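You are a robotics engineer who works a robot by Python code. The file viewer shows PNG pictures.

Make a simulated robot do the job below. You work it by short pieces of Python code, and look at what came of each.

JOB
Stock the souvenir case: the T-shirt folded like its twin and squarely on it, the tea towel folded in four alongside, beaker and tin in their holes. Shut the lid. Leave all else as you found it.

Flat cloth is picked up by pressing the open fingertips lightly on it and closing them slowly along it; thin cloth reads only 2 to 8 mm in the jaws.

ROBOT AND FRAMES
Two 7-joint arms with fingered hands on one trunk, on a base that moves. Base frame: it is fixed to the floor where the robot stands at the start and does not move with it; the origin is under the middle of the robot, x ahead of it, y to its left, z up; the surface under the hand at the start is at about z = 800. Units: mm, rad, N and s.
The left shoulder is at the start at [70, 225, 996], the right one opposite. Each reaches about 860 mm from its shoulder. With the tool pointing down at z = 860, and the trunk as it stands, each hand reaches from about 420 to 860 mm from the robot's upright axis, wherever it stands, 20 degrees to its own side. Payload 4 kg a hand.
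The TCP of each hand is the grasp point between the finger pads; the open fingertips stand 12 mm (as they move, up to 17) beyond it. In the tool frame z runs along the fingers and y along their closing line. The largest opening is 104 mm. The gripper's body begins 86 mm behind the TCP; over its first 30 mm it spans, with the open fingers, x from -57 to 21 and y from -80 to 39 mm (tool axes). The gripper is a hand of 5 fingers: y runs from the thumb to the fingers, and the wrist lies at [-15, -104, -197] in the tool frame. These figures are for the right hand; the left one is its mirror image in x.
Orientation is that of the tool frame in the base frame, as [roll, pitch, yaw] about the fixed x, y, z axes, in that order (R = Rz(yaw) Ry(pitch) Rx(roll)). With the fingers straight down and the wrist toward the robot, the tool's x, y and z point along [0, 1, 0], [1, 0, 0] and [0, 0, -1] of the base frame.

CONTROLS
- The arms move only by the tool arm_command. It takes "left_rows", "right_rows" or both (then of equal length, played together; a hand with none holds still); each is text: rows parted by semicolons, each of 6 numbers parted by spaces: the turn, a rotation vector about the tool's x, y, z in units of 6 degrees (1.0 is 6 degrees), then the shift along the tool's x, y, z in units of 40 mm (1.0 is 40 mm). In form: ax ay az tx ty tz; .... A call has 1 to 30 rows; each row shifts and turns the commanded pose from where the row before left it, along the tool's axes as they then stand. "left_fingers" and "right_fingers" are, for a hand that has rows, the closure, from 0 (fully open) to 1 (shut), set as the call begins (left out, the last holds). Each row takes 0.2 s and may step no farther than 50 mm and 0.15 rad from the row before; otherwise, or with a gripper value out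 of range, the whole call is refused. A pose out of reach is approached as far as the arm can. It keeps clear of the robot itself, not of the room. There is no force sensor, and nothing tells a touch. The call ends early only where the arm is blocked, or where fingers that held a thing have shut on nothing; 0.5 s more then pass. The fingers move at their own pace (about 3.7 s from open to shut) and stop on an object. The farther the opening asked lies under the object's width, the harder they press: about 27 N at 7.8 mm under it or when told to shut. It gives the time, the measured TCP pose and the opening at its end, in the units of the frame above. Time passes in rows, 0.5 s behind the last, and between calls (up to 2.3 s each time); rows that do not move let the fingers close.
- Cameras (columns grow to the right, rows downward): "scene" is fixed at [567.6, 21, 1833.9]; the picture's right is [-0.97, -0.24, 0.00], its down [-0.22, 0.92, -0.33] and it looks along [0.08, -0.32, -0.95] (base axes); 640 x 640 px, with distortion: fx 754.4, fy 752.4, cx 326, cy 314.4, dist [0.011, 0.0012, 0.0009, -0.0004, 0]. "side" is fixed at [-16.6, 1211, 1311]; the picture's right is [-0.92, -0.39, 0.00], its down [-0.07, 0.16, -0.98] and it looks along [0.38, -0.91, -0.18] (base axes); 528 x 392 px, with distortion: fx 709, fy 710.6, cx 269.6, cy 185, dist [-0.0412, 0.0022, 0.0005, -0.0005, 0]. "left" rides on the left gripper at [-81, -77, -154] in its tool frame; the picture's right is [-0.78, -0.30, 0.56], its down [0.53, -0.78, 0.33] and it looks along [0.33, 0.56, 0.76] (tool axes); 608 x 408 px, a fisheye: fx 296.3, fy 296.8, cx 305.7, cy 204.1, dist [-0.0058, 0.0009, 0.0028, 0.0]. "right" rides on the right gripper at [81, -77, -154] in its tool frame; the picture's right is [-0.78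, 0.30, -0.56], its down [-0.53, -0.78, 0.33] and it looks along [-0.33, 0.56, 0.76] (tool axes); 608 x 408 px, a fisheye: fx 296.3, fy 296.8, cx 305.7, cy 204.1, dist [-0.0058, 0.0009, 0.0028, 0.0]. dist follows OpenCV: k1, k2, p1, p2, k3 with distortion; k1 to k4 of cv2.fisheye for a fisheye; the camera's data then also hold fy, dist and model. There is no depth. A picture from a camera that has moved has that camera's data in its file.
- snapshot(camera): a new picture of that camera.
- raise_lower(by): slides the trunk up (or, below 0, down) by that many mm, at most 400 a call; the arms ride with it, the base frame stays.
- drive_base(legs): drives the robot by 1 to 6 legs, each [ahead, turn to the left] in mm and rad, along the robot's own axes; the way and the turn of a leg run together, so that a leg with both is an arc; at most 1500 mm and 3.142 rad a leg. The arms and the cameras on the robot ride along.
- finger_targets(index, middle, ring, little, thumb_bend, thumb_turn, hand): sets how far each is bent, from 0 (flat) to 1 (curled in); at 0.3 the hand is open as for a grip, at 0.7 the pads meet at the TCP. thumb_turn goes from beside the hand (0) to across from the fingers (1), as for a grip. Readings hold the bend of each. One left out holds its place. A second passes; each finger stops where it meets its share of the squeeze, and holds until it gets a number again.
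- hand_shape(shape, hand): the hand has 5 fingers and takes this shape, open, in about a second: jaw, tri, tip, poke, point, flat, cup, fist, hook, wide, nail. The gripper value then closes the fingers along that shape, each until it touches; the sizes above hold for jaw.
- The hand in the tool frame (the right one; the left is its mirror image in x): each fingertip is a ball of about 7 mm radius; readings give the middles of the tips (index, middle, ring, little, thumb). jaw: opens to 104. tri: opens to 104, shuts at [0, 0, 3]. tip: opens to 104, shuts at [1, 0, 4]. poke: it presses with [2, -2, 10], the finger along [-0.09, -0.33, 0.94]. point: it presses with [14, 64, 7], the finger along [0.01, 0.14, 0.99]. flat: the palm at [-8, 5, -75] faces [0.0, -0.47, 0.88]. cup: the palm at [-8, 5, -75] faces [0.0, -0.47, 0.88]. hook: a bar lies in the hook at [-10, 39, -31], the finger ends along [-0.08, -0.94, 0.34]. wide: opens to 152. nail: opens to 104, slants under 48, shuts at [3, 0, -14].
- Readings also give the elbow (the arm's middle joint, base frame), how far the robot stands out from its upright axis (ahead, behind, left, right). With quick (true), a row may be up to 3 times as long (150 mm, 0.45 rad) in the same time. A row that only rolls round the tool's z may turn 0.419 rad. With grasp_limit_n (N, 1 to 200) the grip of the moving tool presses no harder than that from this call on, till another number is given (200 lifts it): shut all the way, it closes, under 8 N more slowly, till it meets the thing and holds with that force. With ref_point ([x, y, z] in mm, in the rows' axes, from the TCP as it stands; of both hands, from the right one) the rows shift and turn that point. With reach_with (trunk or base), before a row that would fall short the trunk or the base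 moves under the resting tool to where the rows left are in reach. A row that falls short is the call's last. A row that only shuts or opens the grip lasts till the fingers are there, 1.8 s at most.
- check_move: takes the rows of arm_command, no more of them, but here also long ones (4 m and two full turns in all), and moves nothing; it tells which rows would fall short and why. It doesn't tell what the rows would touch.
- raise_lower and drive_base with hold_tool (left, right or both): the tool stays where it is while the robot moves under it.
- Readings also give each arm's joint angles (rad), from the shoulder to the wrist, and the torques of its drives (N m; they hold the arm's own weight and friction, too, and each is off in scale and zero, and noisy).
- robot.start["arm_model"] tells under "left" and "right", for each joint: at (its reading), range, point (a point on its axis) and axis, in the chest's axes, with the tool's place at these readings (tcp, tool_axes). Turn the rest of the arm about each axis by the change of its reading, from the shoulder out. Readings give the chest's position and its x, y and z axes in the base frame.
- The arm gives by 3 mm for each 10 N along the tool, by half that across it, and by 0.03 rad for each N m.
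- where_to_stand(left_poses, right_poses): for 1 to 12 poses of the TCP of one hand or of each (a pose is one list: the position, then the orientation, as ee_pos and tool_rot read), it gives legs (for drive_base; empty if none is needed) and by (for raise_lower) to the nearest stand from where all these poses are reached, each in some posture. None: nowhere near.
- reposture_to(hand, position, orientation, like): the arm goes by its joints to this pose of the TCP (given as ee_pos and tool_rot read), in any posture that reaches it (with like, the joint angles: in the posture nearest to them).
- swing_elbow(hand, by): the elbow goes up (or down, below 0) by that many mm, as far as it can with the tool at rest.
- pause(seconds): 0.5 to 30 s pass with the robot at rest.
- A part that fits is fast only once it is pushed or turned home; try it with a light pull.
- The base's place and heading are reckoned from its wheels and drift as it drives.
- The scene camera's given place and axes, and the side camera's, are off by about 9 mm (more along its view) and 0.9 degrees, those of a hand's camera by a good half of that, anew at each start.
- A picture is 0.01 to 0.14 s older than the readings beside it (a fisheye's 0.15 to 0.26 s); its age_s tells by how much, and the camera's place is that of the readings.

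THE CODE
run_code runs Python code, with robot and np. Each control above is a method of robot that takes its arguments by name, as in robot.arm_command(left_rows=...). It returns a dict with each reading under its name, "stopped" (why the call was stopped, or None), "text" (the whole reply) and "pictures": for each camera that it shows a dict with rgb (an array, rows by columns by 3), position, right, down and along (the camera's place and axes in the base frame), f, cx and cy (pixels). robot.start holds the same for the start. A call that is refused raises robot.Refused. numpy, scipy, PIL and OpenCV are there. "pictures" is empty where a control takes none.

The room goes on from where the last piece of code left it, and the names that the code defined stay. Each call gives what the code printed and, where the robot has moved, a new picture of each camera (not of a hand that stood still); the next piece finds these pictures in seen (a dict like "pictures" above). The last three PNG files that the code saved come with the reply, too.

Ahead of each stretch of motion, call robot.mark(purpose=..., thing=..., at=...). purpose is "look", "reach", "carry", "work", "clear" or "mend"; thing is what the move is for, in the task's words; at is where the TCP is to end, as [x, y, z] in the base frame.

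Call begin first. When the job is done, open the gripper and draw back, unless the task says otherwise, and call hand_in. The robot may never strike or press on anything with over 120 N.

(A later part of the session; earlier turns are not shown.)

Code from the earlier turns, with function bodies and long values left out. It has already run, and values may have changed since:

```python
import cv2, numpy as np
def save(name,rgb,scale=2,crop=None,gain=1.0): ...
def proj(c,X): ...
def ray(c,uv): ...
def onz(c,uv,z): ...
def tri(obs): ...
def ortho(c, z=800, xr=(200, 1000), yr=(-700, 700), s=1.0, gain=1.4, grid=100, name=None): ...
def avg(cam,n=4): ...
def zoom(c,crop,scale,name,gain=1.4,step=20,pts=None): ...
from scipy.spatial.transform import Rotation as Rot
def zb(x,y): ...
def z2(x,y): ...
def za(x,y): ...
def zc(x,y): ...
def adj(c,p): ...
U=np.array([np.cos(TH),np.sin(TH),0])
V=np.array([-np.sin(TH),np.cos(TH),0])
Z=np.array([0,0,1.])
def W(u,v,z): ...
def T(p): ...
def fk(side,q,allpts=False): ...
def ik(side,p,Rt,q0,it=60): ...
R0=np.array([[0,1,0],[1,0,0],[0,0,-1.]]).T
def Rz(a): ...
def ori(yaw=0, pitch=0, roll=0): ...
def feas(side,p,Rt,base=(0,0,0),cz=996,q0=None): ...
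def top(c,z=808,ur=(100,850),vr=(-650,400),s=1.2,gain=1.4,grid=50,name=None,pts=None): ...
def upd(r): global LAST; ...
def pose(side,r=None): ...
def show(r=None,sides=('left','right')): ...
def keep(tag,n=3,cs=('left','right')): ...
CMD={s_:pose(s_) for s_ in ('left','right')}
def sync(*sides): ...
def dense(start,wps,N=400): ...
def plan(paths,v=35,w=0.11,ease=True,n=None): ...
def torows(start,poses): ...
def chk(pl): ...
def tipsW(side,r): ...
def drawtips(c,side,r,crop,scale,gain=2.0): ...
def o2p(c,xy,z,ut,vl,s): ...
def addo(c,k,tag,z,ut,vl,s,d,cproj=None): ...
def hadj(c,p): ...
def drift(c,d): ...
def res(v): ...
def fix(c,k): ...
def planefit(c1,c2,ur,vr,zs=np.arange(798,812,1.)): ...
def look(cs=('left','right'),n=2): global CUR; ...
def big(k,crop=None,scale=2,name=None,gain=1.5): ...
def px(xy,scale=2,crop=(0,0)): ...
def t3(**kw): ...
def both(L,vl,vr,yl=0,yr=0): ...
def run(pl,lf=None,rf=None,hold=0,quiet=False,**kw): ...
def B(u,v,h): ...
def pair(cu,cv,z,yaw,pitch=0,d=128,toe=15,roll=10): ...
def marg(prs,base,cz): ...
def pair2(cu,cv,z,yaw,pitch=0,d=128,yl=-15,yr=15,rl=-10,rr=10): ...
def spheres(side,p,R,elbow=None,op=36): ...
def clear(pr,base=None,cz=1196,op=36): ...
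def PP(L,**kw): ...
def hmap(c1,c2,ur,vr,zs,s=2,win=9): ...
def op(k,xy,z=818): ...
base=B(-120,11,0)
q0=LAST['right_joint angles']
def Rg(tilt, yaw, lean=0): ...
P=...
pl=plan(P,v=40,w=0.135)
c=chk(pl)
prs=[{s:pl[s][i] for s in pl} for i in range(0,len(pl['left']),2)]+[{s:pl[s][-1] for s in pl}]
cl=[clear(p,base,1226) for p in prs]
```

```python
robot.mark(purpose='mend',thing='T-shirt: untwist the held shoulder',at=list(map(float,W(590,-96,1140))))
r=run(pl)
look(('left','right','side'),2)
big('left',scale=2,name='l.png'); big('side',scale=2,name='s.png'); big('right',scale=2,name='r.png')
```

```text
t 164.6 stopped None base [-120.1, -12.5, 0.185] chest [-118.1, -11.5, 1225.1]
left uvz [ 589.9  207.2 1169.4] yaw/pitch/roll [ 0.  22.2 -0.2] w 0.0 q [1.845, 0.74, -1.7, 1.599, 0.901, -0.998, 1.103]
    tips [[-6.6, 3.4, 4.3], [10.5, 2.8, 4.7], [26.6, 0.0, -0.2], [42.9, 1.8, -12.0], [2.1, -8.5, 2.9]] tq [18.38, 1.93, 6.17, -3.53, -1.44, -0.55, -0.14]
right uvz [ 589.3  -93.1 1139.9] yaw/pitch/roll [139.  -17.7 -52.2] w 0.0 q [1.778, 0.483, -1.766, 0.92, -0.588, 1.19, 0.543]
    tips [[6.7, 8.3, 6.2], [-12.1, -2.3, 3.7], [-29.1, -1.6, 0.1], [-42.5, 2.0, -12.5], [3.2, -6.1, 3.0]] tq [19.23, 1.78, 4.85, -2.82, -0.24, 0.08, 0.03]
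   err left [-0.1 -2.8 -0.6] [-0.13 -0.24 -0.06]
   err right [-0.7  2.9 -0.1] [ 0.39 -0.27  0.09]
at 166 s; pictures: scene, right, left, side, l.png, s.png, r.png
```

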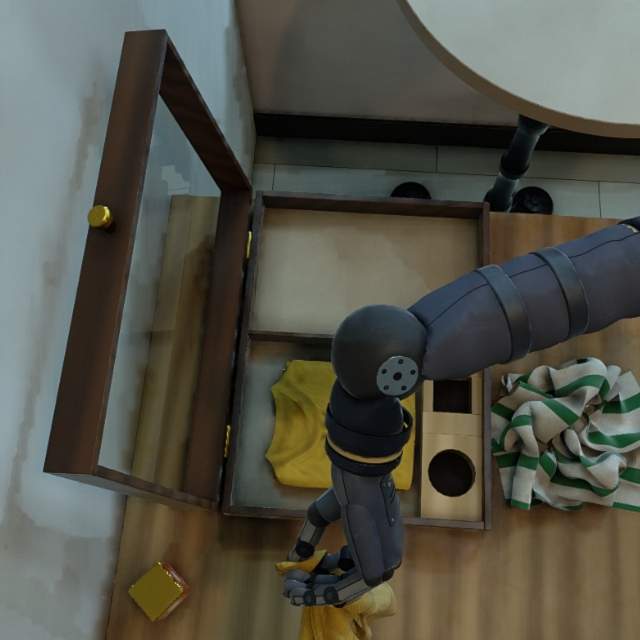

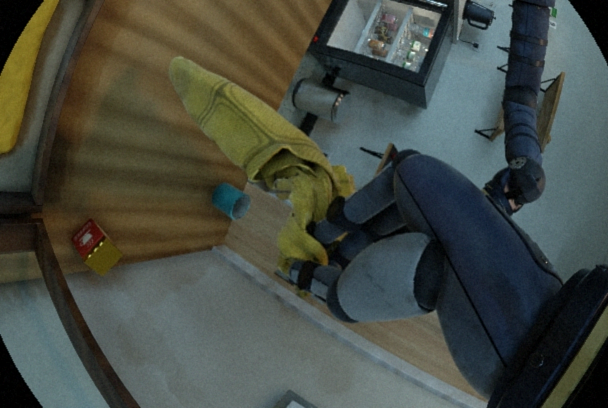

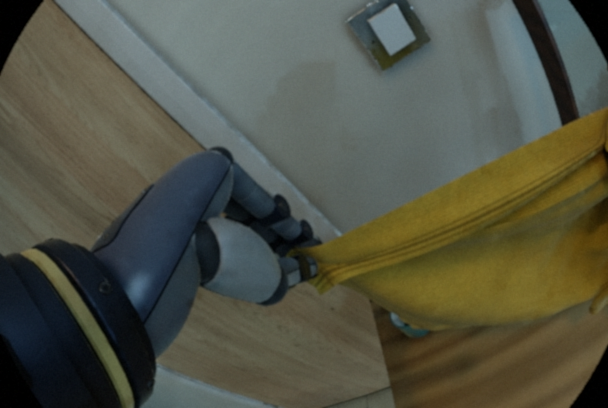

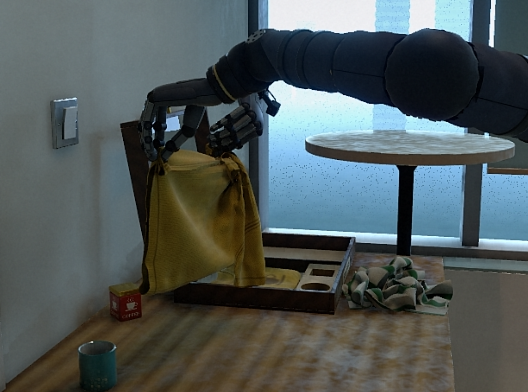

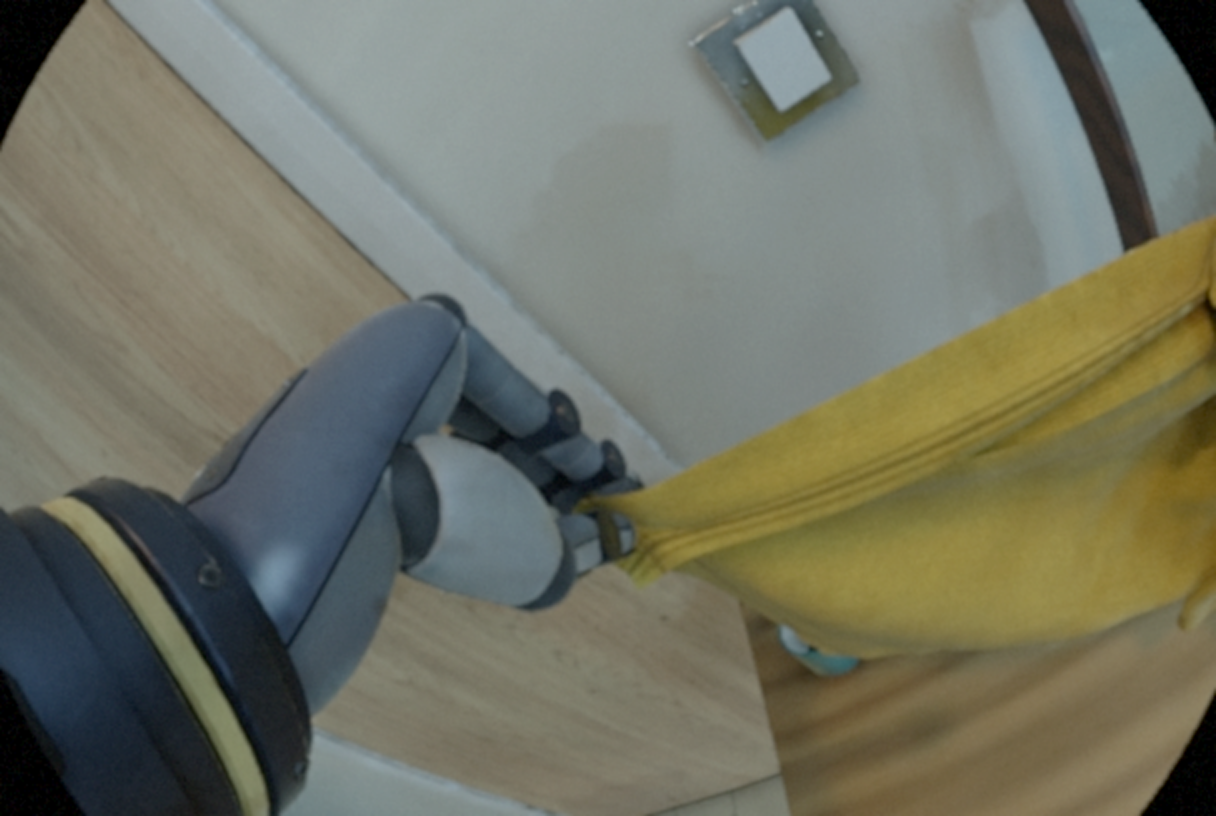

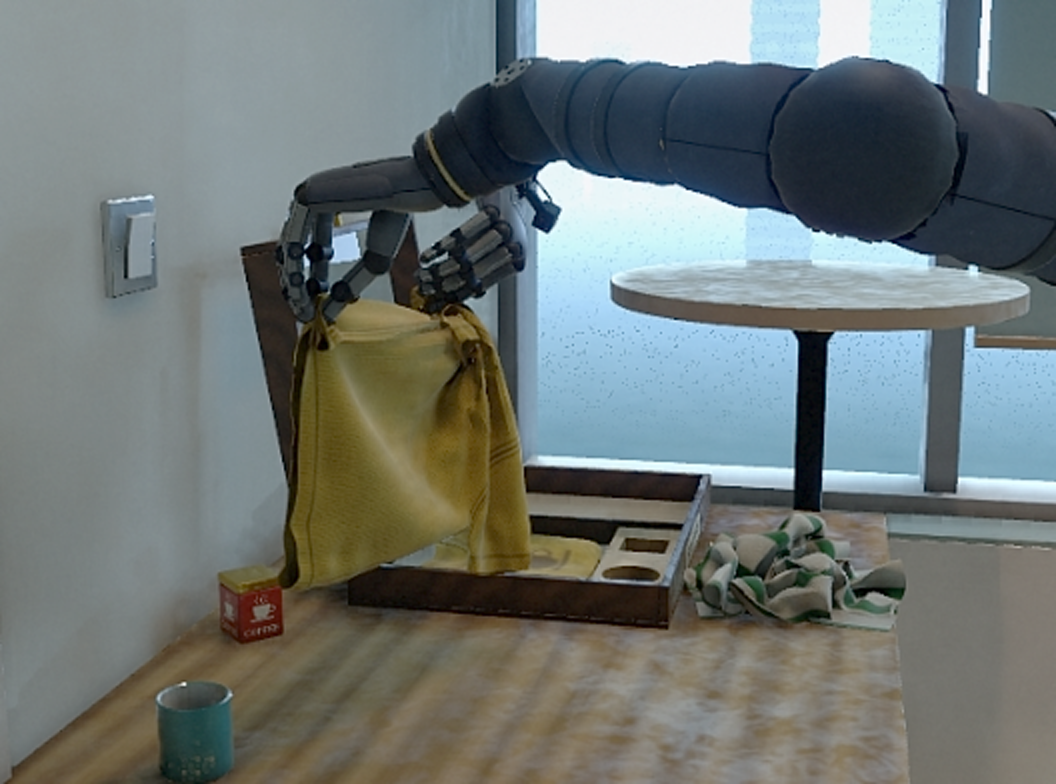

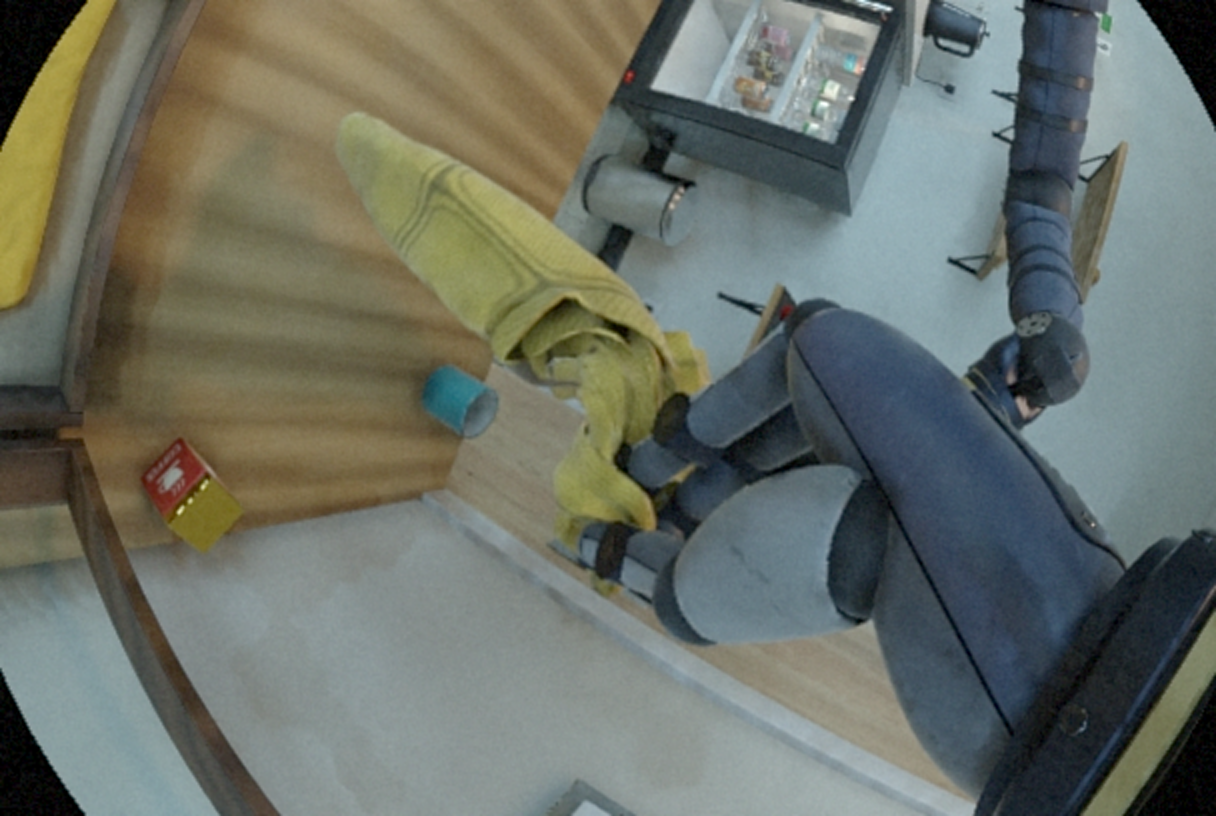

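```python
look(('left','right','side','scene'),5)
zoom(CUR['side'],(180,120,280,300),6,'s.png',gain=1.7)
zoom(CUR['right'],(200,100,400,320),5,'r.png',gain=1.3)
zoom(CUR['scene'],(260,520,420,640),6,'c.png',gain=1.5)
```

```text
at 166 s; pictures: s.png, r.png, c.png
```

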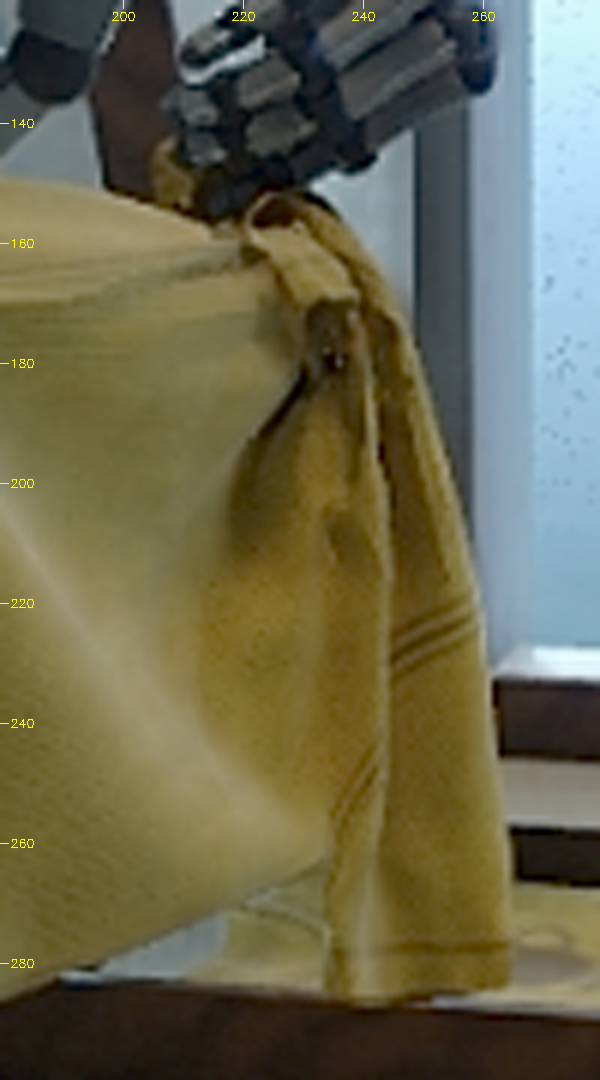

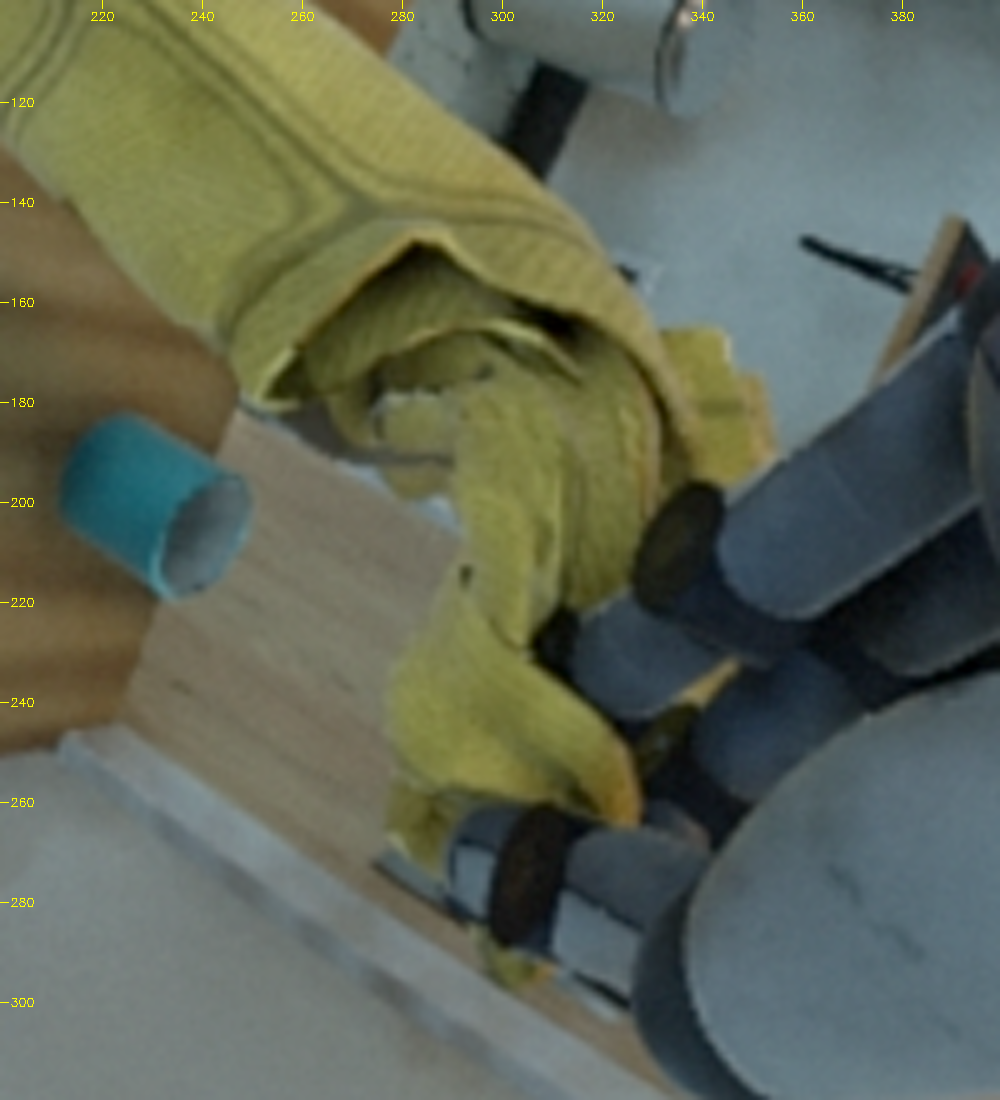

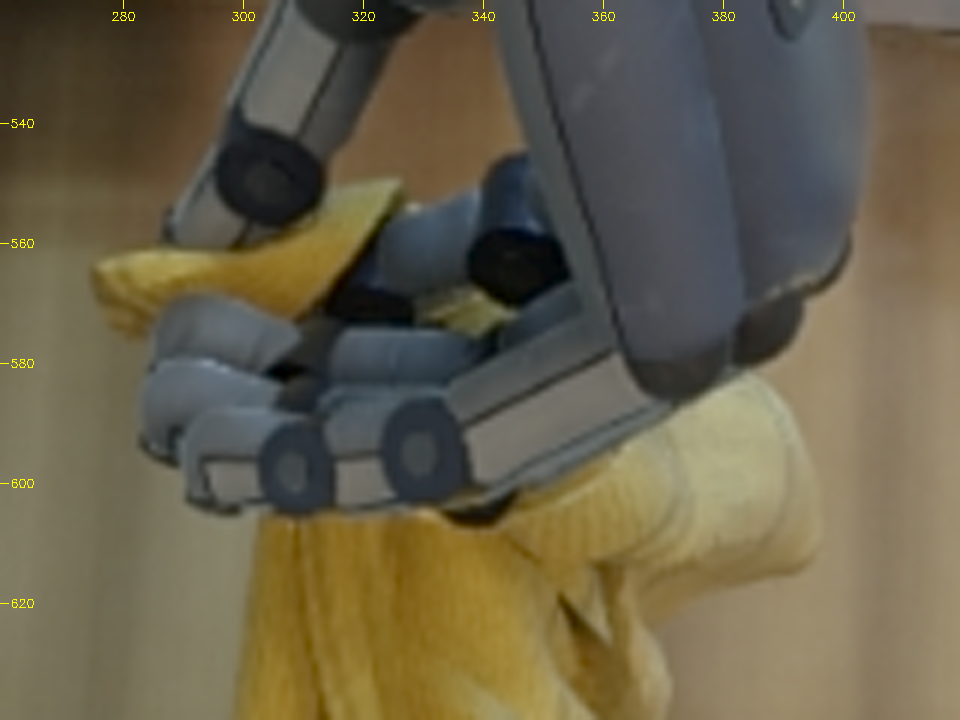

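```python
def Rdir(R,d):
    z=R[:,2]; d=d[0]*U+d[1]*V+d[2]*Z; d=d/np.linalg.norm(d); a=np.cross(z,d); s=np.linalg.norm(a)
    return Rot.from_rotvec(a/s*np.arctan2(s,z@d)).as_matrix()@R
Rn=CMD['right'][1]; q0=LAST['right_joint angles']
for d in [(0.3,0.85,-0.43),(0.2,0.8,-0.57),(0.45,0.8,-0.4),(0.1,0.9,-0.4)]:
  for (u,z) in [(590,1140),(480,1000),(330,880)]:
    o=[]
    for ex in (-30,0,30,60):
        R=Rdir(Rn,np.array(d))@Rz(-ex)
        q,e,m,pts=feas('right',W(u,-92,z),R,base,1226,q0)
        o.append(round(float(m),2) if e<2 else -1)
    R=Rdir(Rn,np.array(d))
    S=spheres('right',W(u,-92,z),R,None,36); A=np.array([np.r_[T(a),r] for a,r in S])
    print(d,u,z,o,'wrist',T(W(u,-92,z)+R@np.array([-15,-104,-197])).round(),'cam',T(W(u,-92,z)+R@np.array([81,-77,-154])).round(),'minz',(A[:,2]-A[:,3]).min().round())
```

```text
(0.3, 0.85, -0.43) 590 1140 [-1, -1, -1, 0.37] wrist [ 631. -285. 1244.] cam [ 610. -281. 1138.] minz 1111.0
(0.3, 0.85, -0.43) 480 1000 [0.55, 0.52, 0.64, 0.82] wrist [ 521. -285. 1104.] cam [ 500. -281.  998.] minz 971.0
(0.3, 0.85, -0.43) 330 880 [0.85, 0.9, 0.81, 0.61] wrist [ 371. -285.  984.] cam [ 350. -281.  878.] minz 851.0
(0.2, 0.8, -0.57) 590 1140 [-1, -1, -1, -1] wrist [ 654. -268. 1261.] cam [ 620. -279. 1159.] minz 1126.0
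(0.2, 0.8, -0.57) 480 1000 [0.48, 0.38, 0.46, 0.63] wrist [ 544. -268. 1121.] cam [ 510. -279. 1019.] minz 986.0
(0.2, 0.8, -0.57) 330 880 [0.84, 0.81, 0.87, 0.69] wrist [ 394. -268. 1001.] cam [ 360. -279.  899.] minz 866.0
(0.45, 0.8, -0.4) 590 1140 [-1, -1, 0.37, 0.64] wrist [ 595. -287. 1248.] cam [ 585. -282. 1140.] minz 1113.0
(0.45, 0.8, -0.4) 480 1000 [0.8, 0.78, 0.87, 0.89] wrist [ 485. -287. 1108.] cam [ 475. -282. 1000.] minz 973.0
(0.45, 0.8, -0.4) 330 880 [0.95, 0.84, 0.67, 0.49] wrist [ 335. -287.  988.] cam [ 325. -282.  880.] minz 853.0
(0.1, 0.9, -0.4) 590 1140 [-1, -1, -1, -1] wrist [ 675. -279. 1228.] cam [ 643. -274. 1124.] minz 1097.0
(0.1, 0.9, -0.4) 480 1000 [0.09, 0.1, 0.33, 0.6] wrist [ 565. -279. 1088.] cam [ 533. -274.  984.] minz 957.0
(0.1, 0.9, -0.4) 330 880 [0.55, 0.61, 0.76, 0.79] wrist [ 415. -279.  968.] cam [ 383. -274.  864.] minz 837.0
at 166 s; pictures: none, as the robot has not moved
```

```python
Rt=Rdir(Rn,np.array((0.42,0.82,-0.39)))@Rz(-55)
P={'left':[(W(580,212,1130),ori(0,22,0))],'right':[(W(580,-84,1120),Rt)]}
pl=plan(P,v=40,w=0.13)
c=chk(pl); print(len(pl['left']),c[:100])
prs=[{s:pl[s][i] for s in pl} for i in range(0,len(pl['left']),2)]+[{s:pl[s][-1] for s in pl}]
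print(marg(prs,base,1226).round(2))
mx=0
for p in prs:
    S=spheres('right',*p['right'],None,36)
    A=np.array([np.r_[T(a),r] for a,r in S]); mx=max(mx,(A[:,0]+A[:,3]).max()); print((A[:,0]+A[:,3]).max().round(),(A[:,1]-A[:,3]).min().round(),(A[:,2]-A[:,3]).min().round(), T(p['right'][0]+p['right'][1]@np.array([-15,-104,-197])).round(), T(p['right'][0]+p['right'][1]@np.array([81,-77,-154])).round())
if c.startswith('every row') and mx<670:
    robot.mark(purpose='mend',thing='T-shirt: untwist the held shoulder',at=list(map(float,W(580,-84,1120))))
    r=run(pl)
    look(('left','right','side'),2)
    big('left',scale=2,name='l.png'); big('side',scale=2,name='s.png'); big('right',scale=2,name='r.png')
```

```text
11 every row is in reach
left fingertips at the last pose, as now bent (base frame): [[537.0, 308.0, 11
[0.92 0.76 0.91 0.7  0.89 0.65 0.88 0.62 0.86 0.6  0.85 0.6  0.85 0.6 ]
626.0 -299.0 1112.0 [ 539. -244. 1298.] [ 530. -268. 1193.]
625.0 -298.0 1105.0 [ 541. -241. 1296.] [ 549. -271. 1192.]
623.0 -297.0 1097.0 [ 543. -238. 1293.] [ 570. -270. 1193.]
619.0 -292.0 1089.0 [ 544. -234. 1291.] [ 590. -265. 1198.]
634.0 -284.0 1082.0 [ 545. -229. 1290.] [ 607. -255. 1205.]
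643.0 -281.0 1077.0 [ 545. -226. 1289.] [ 616. -248. 1210.]
643.0 -281.0 1077.0 [ 545. -226. 1289.] [ 616. -248. 1210.]
t 168.4 stopped None base [-120.1, -12.5, 0.185] chest [-118.0, -11.3, 1225.2]
left uvz [ 579.8  212.3 1130.2] yaw/pitch/roll [ 0.1 22.3 -0. ] w 0.0 q [1.775, 0.782, -1.709, 1.674, 0.794, -0.988, 1.182]
    tips [[-6.6, 3.4, 4.3], [10.5, 2.8, 4.7], [26.6, 0.0, -0.2], [42.9, 1.8, -12.0], [2.1, -8.5, 2.9]] tq [17.01, -0.98, 6.81, -2.39, -0.85, 0.2, 0.07]
right uvz [ 579.9  -82.9 1119.1] yaw/pitch/roll [-168.8  -55.5  -46.5] w 0.0 q [1.73, 0.438, -1.698, 0.876, -0.841, 1.361, -0.422]
    tips [[9.0, 9.0, 6.1], [-10.5, -2.9, 3.7], [-29.1, -1.6, 0.1], [-42.5, 2.0, -12.5], [3.5, -6.4, 3.5]] tq [19.64, -0.13, 5.7, -1.59, 0.44, -0.06, -0.05]
   err left [-0.2  0.3  0.2] [ 0.06 -0.32  0.11]
   err right [-0.1  1.1 -0.9] [-0.07 -0.17  0.37]
at 169 s; pictures: scene, right, left, side, l.png, s.png, r.png
```

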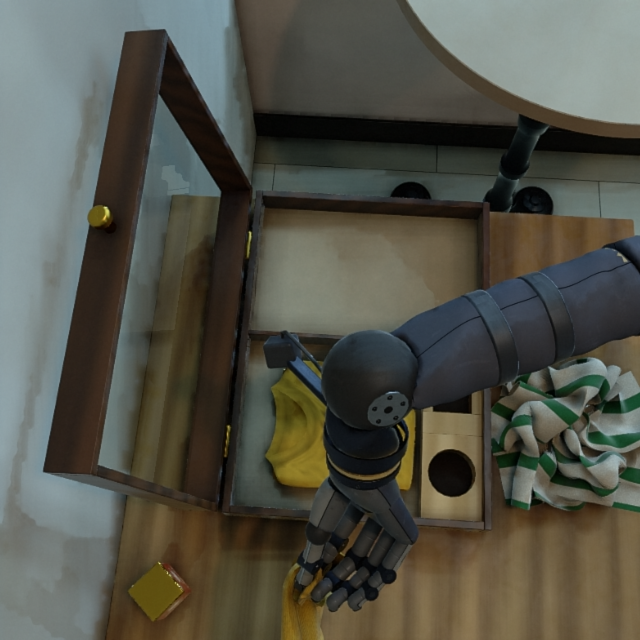

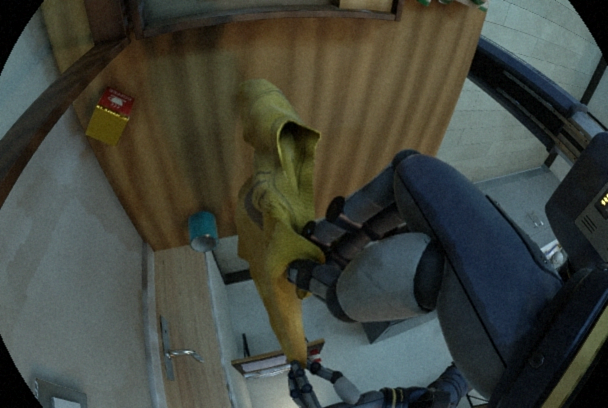

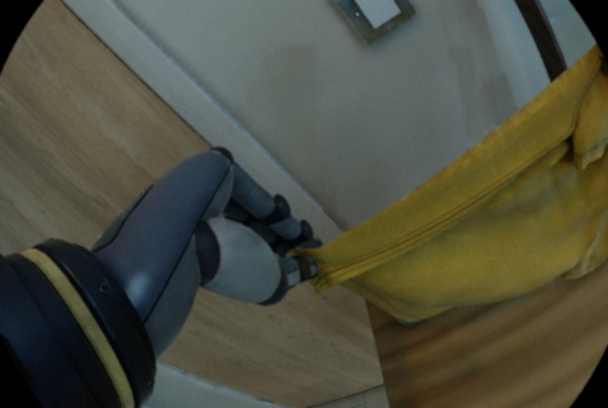

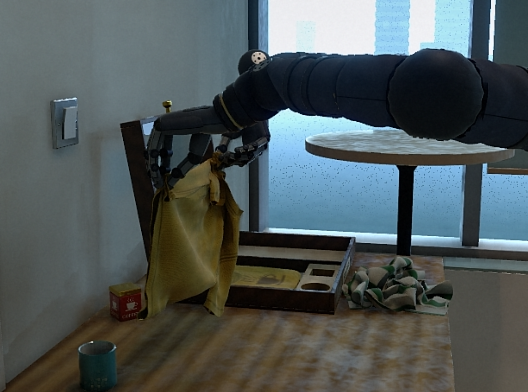

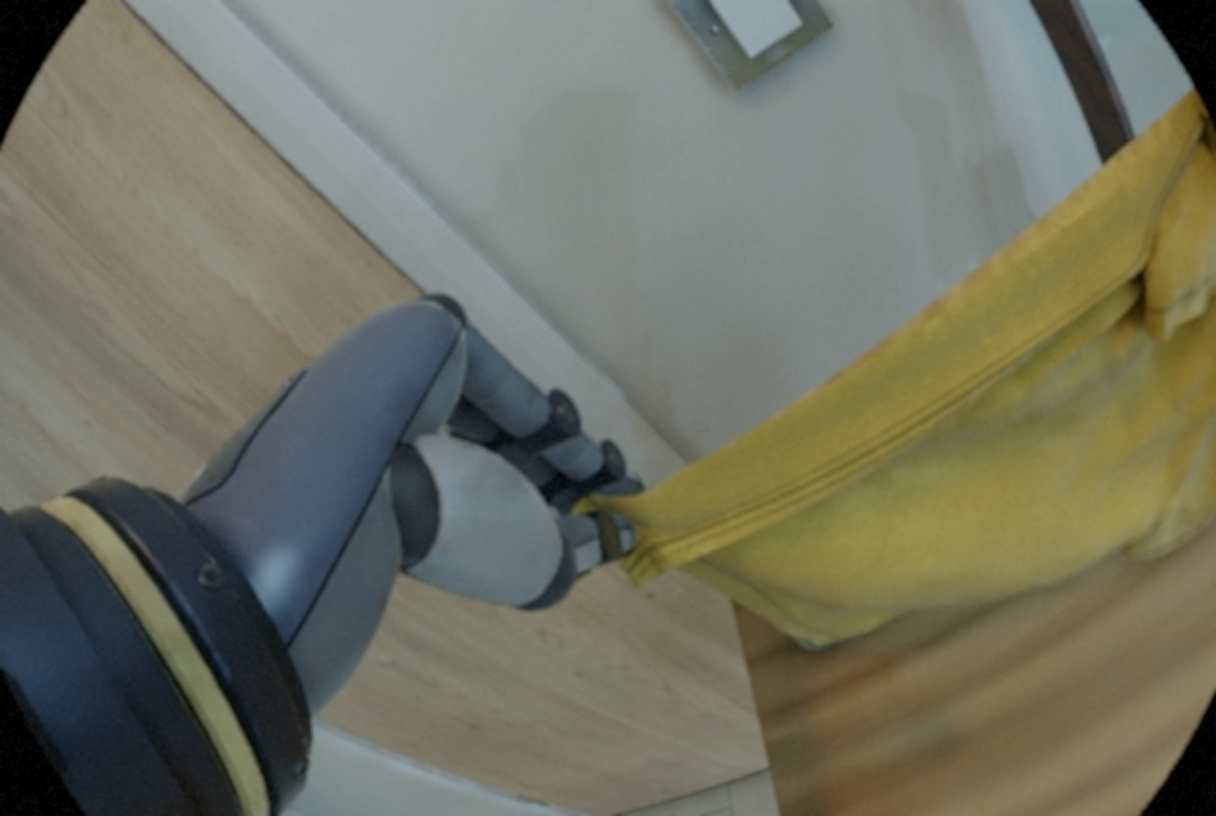

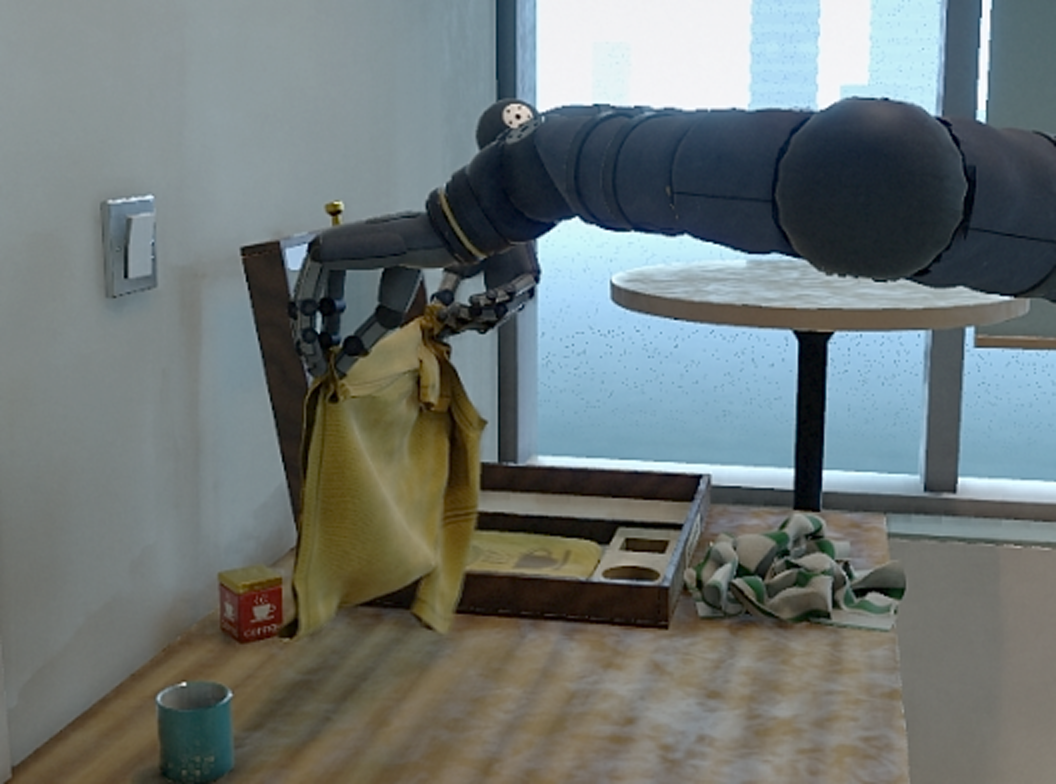

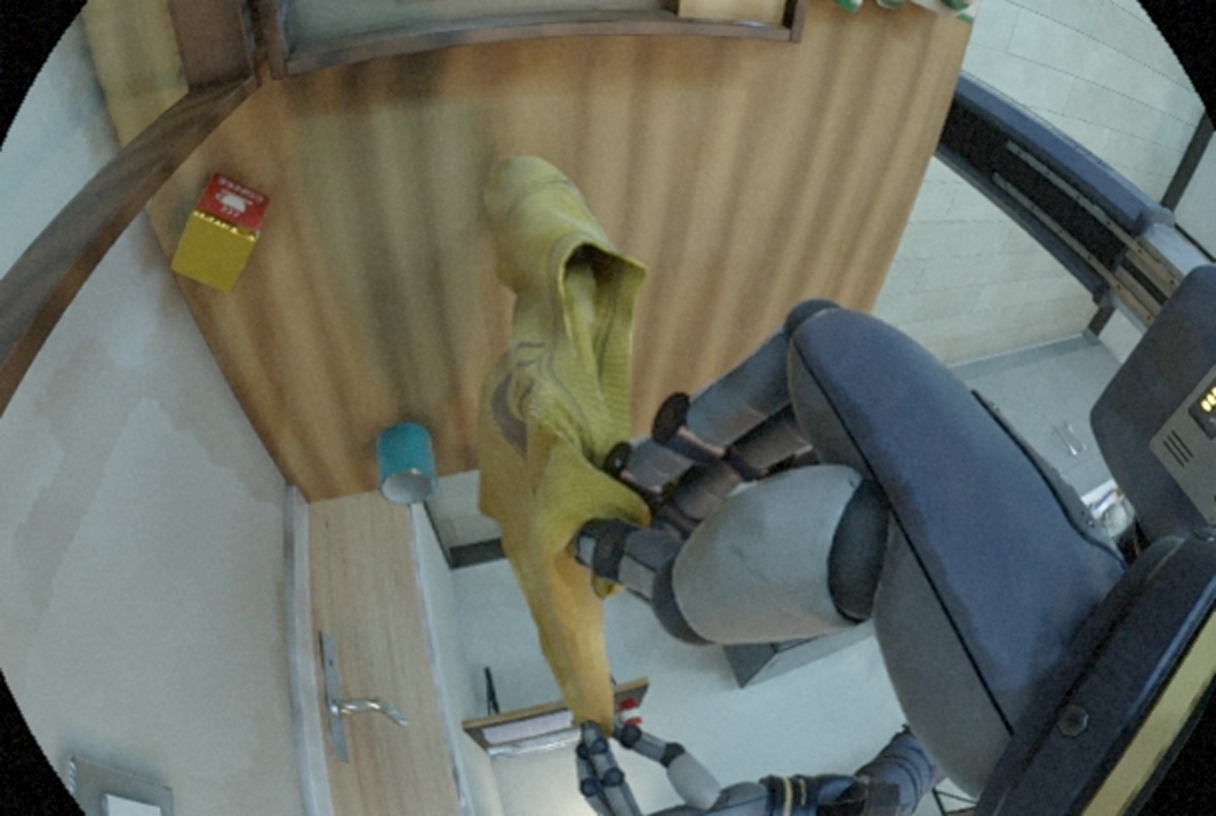

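```python
print('sleeve',t3(side=(222,315),right=(265,80)), t3(side=(206,305),left=(570,278)))
print('hem',t3(side=(146,318),left=(408,323)))
print('neck',t3(side=(242,211),right=(322,133)))
Rr=CMD['right'][1]
def rv(a): return Rot.from_rotvec(-V*np.radians(a)).as_matrix()
P={'left':[(W(548,215,1080),ori(0,24)),(W(470,218,1015),ori(0,27)),(W(380,220,925),ori(0,31)),(W(295,220,832),ori(0,36))],
   'right':[(W(548,-88,1075),Rr),(W(470,-90,1015),rv(4)@Rr),(W(380,-92,932),rv(8)@Rr),(W(295,-92,862),rv(12)@Rr)]}
pl=plan(P,v=28,w=0.1)
c=chk(pl); print(len(pl['left']),c[:100])
prs=[{s:pl[s][i] for s in pl} for i in range(0,len(pl['left']),3)]+[{s:pl[s][-1] for s in pl}]
print(marg(prs,base,1226).round(2))
S=spheres('right',*prs[-1]['right'],None,10)
print(np.array([np.r_[T(a),r] for a,r in S]).round())
```

```text
sleeve (array([558., -56., 823.]), [10.8, 10.8]) (array([576.,   7., 862.]), [5.5, 5.5])
hem (array([612., 217., 914.]), [0.0, 0.0])
neck (array([ 538., -100., 1018.]), [1.0, 1.0])
18 every row is in reach
left fingertips at the last pose, as now bent (base frame): [[257.0, 263.0, 83
[0.83 0.65 0.62 0.79 0.4  0.93 0.27 0.7  0.23 0.53 0.28 0.41 0.32 0.38]
[[ 312. -256.  957.   27.]
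 [ 287. -232.  968.   16.]
 [ 225. -234. 1020.   55.]
 [ 234. -205.  981.   45.]
 [ 241. -181.  949.   42.]
 [ 253. -168.  912.   26.]
 [ 230. -152.  919.   26.]
 [ 251. -165.  875.   20.]
 [ 235. -153.  880.   20.]
 [ 219. -142.  886.   20.]
 [ 265. -141.  845.   13.]
 [ 224. -116.  862.   13.]
 [ 298.  -93.  850.    8.]
 [ 270.  -78.  860.    8.]
 [ 252.  -79.  867.    8.]
 [ 281. -116.  849.   11.]
 [ 255.  -97.  857.   11.]
 [ 300.  -88.  870.    8.]
 [ 287. -124.  897.   14.]
 [ 276. -156.  926.   20.]]
at 170 s; pictures: scene, side
```

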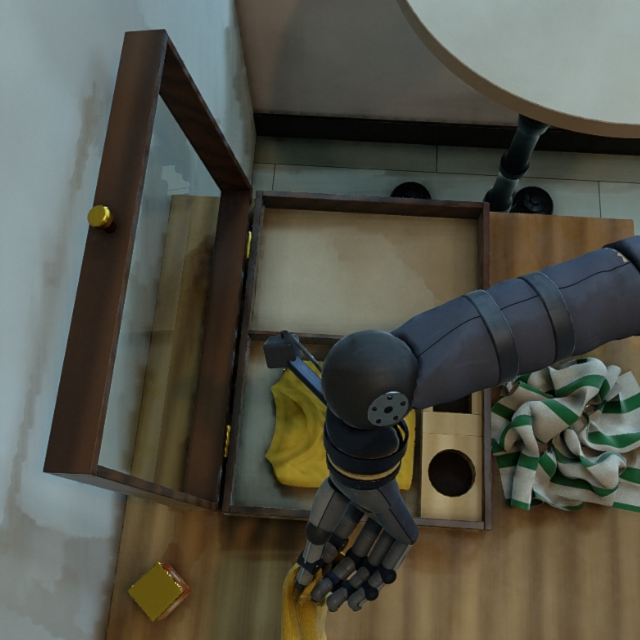

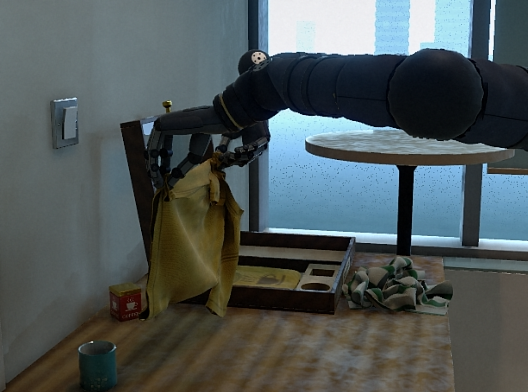

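```python
P={'left':[(W(545,220,1085),ori(0,24)),(W(470,226,1020),ori(0,27)),(W(380,230,928),ori(0,31)),(W(290,230,832),ori(0,36))],
   'right':[(W(545,-82,1082),Rr),(W(470,-80,1020),rv(3)@Rr),(W(380,-80,935),rv(6)@Rr),(W(290,-80,858),rv(8)@Rr)]}
pl=plan(P,v=27,w=0.1)
c=chk(pl); print(len(pl['left']),c[:30])
if c.startswith('every row'):
    robot.mark(purpose='mend',thing='T-shirt: lay it out flat',at=list(map(float,W(290,230,832))))
    r=run(pl)
    look(('left','right','side','scene'),2)
    big('left',scale=2,name='l.png'); big('side',scale=2,name='s.png'); big('right',scale=2,name='r.png')
```

```text
19 every row is in reach
left fin
t 174.1 stopped None base [-120.1, -12.5, 0.185] chest [-118.2, -11.4, 1225.7]
left uvz [289.2 228.3 831.6] yaw/pitch/roll [ 0.3 36.1 -0.2] w 0.0 q [0.876, 1.009, -2.091, 2.199, -0.817, -1.47, 2.077]
    tips [[-6.6, 3.4, 4.3], [10.5, 2.8, 4.7], [26.6, 0.0, -0.2], [42.9, 1.8, -12.0], [1.3, -7.6, 2.0]] tq [7.74, 5.8, 2.0, 2.78, -0.7, -1.25, -0.03]
right uvz [289.  -77.9 857. ] yaw/pitch/roll [-166.9  -63.5  -44.3] w 0.0 q [1.414, 0.949, -2.149, 2.121, -1.991, 0.391, 0.422]
    tips [[9.0, 9.0, 6.1], [-10.5, -2.9, 3.7], [-29.1, -1.6, 0.1], [-42.5, 2.0, -12.5], [3.5, -6.4, 3.5]] tq [10.48, 1.69, 5.51, 2.08, -0.03, -0.23, 0.06]
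   err left [-0.8 -1.7 -0.4] [-0.16 -0.1   0.17]
   err right [-1.   2.1 -1. ] [ 0.47 -0.1   0.4 ]
at 174 s; pictures: scene, right, left, side, l.png, s.png, r.png
```

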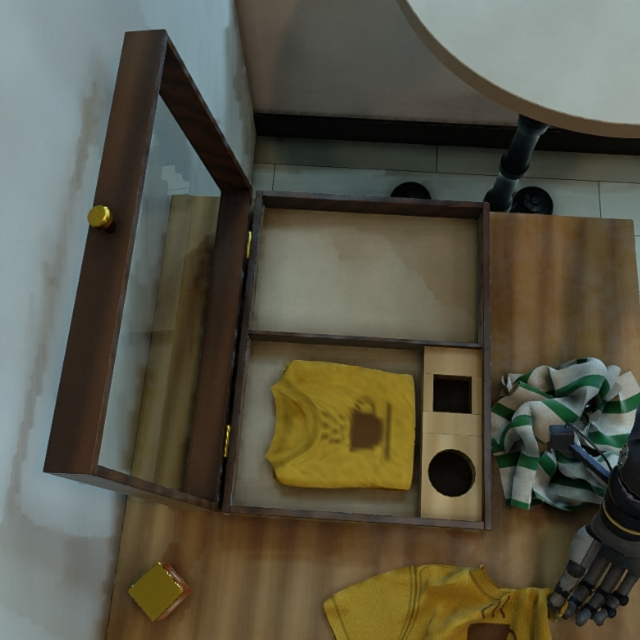

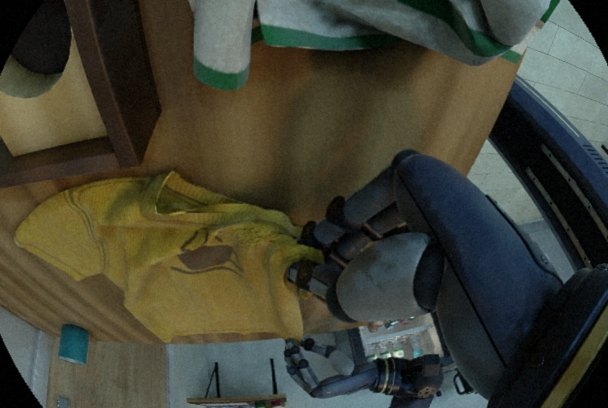

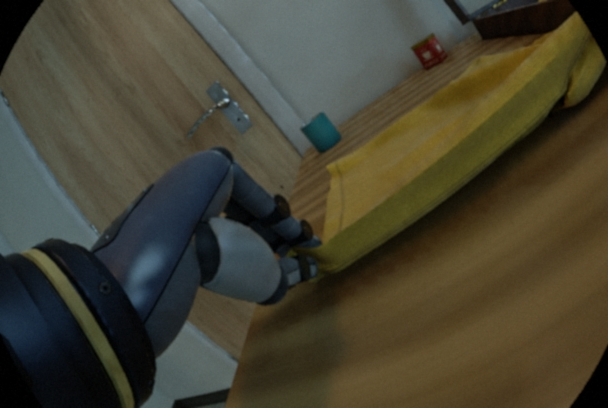

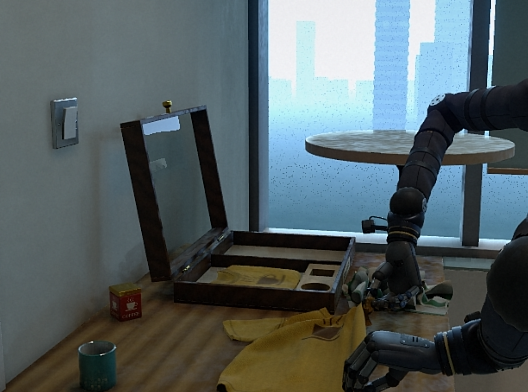

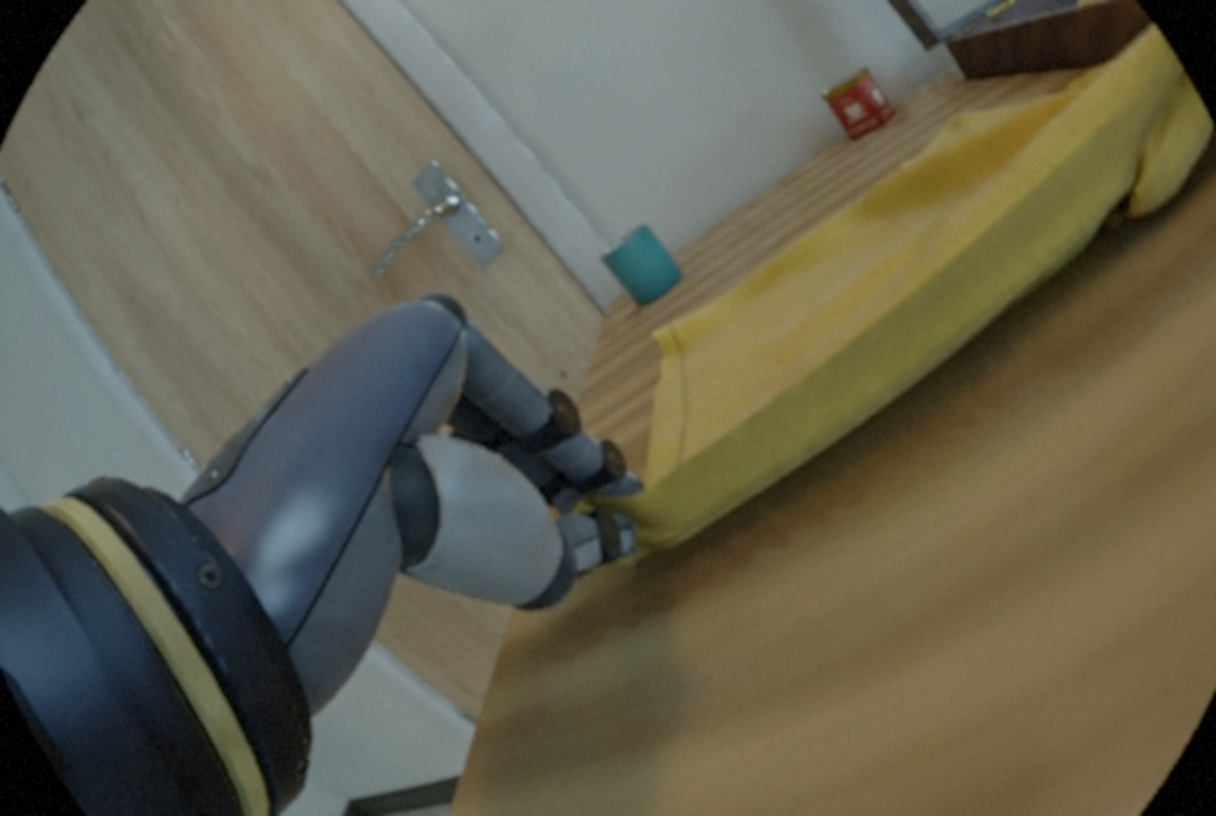

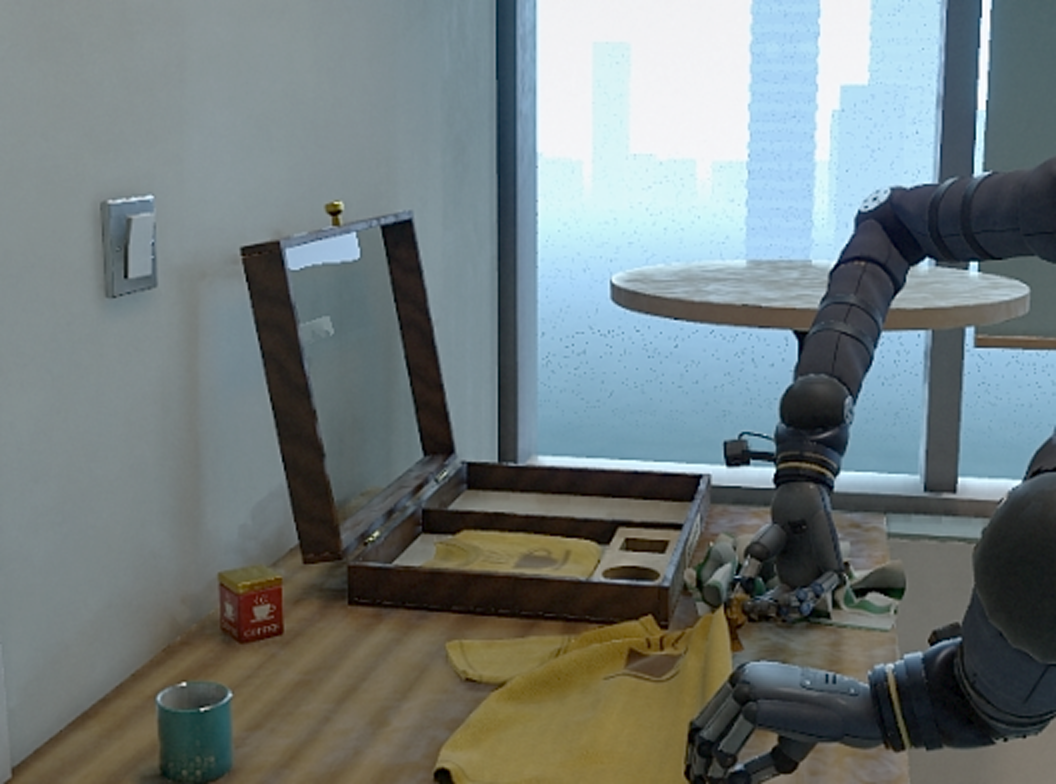

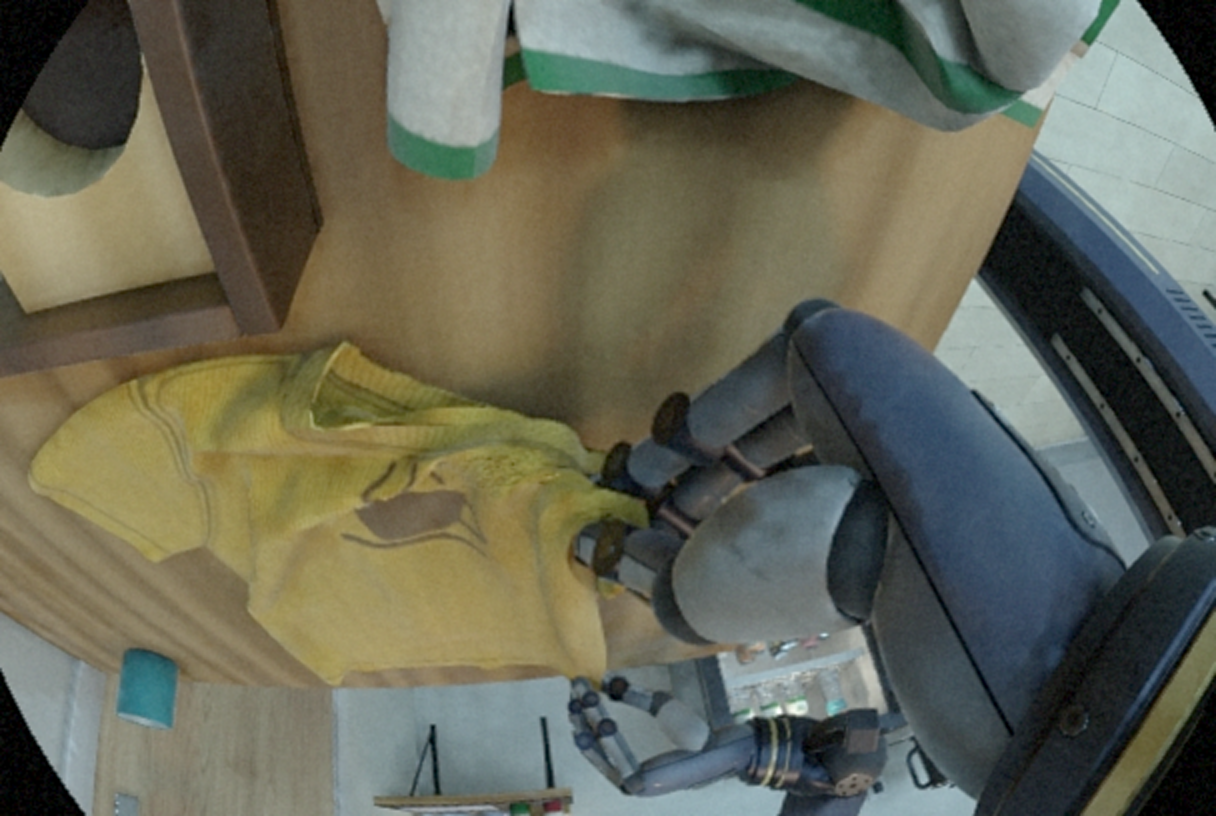

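```python
pl0=plan({'left':[(W(286,228,842),ori(0,36))],'right':[(W(287,-80,866),CMD['right'][1])]},n=5,ease=False)
keep=dict(CMD)
CMD.update({s:pl0[s][-1] for s in pl0})
P={'left':[(W(275,232,870),ori(0,33)),(W(320,236,930),ori(0,20)),(W(380,238,945),ori(0,10)),(W(430,238,945),ori(0,3)),(W(440,238,940),ori(0,0))],
   'right':[(W(280,-95,905),CMD['right'][1]),(W(320,-90,950),Rg(42,135,26)),(W(370,-80,955),Rg(25,90,15)),(W(410,-75,950),Rg(10,45,6)),(W(430,-72,940),ori(0,0))]}
pl1=plan(P,v=40,w=0.135)
CMD.update(keep)
pl={s:pl0[s]+pl1[s] for s in pl0}
c=chk(pl); print(len(pl['left']),c[:300])
prs=[{s:pl[s][i] for s in pl} for i in range(0,len(pl['left']),3)]+[{s:pl[s][-1] for s in pl}]
print(marg(prs,base,1226).round(2))
print([clear(p,base,1226)[0] for p in prs])
for p in prs:
    S=spheres('right',*p['right'],None,50)
    A=np.array([np.r_[T(a),r] for a,r in S]); m=A[:,1]-A[:,3]<-150
    print((A[:,2]-A[:,3]).min().round(), (A[m,2]-A[m,3]).min().round() if m.any() else None, end=' | ')
```

```text
39 every row is in reach
left fingertips at the last pose, as now bent (base frame): [[394.0, 307.0, 936.0], [389.0, 325.0, 935.0], [384.0, 340.0, 940.0], [383.0, 356.0, 952.0], [381.0, 314.0, 938.0]]
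right fingertips at the last pose, as now bent (base frame): [[443.0, 18.0, 933.0], [435.0, -3.0, 936.
[ 0.31  0.39  0.29  0.37  0.15  0.27  0.05  0.26  0.02  0.31  0.04  0.38
  0.09  0.44  0.17  0.49  0.28  0.52  0.39  0.28  0.49  0.27  0.53  0.
  0.57 -2.07  0.58 -2.85]
[214, 213, 229, 216, 206, 196, 192, 195, 190, 186, 192, 159, 110, 94]
800.0 856.0 | 805.0 861.0 | 846.0 864.0 | 879.0 933.0 | 901.0 957.0 | 919.0 974.0 | 933.0 970.0 | 938.0 966.0 | 932.0 963.0 | 930.0 1019.0 | 929.0 1021.0 | 930.0 1023.0 | 929.0 1080.0 | 928.0 None |
at 174 s; pictures: scene, side
```

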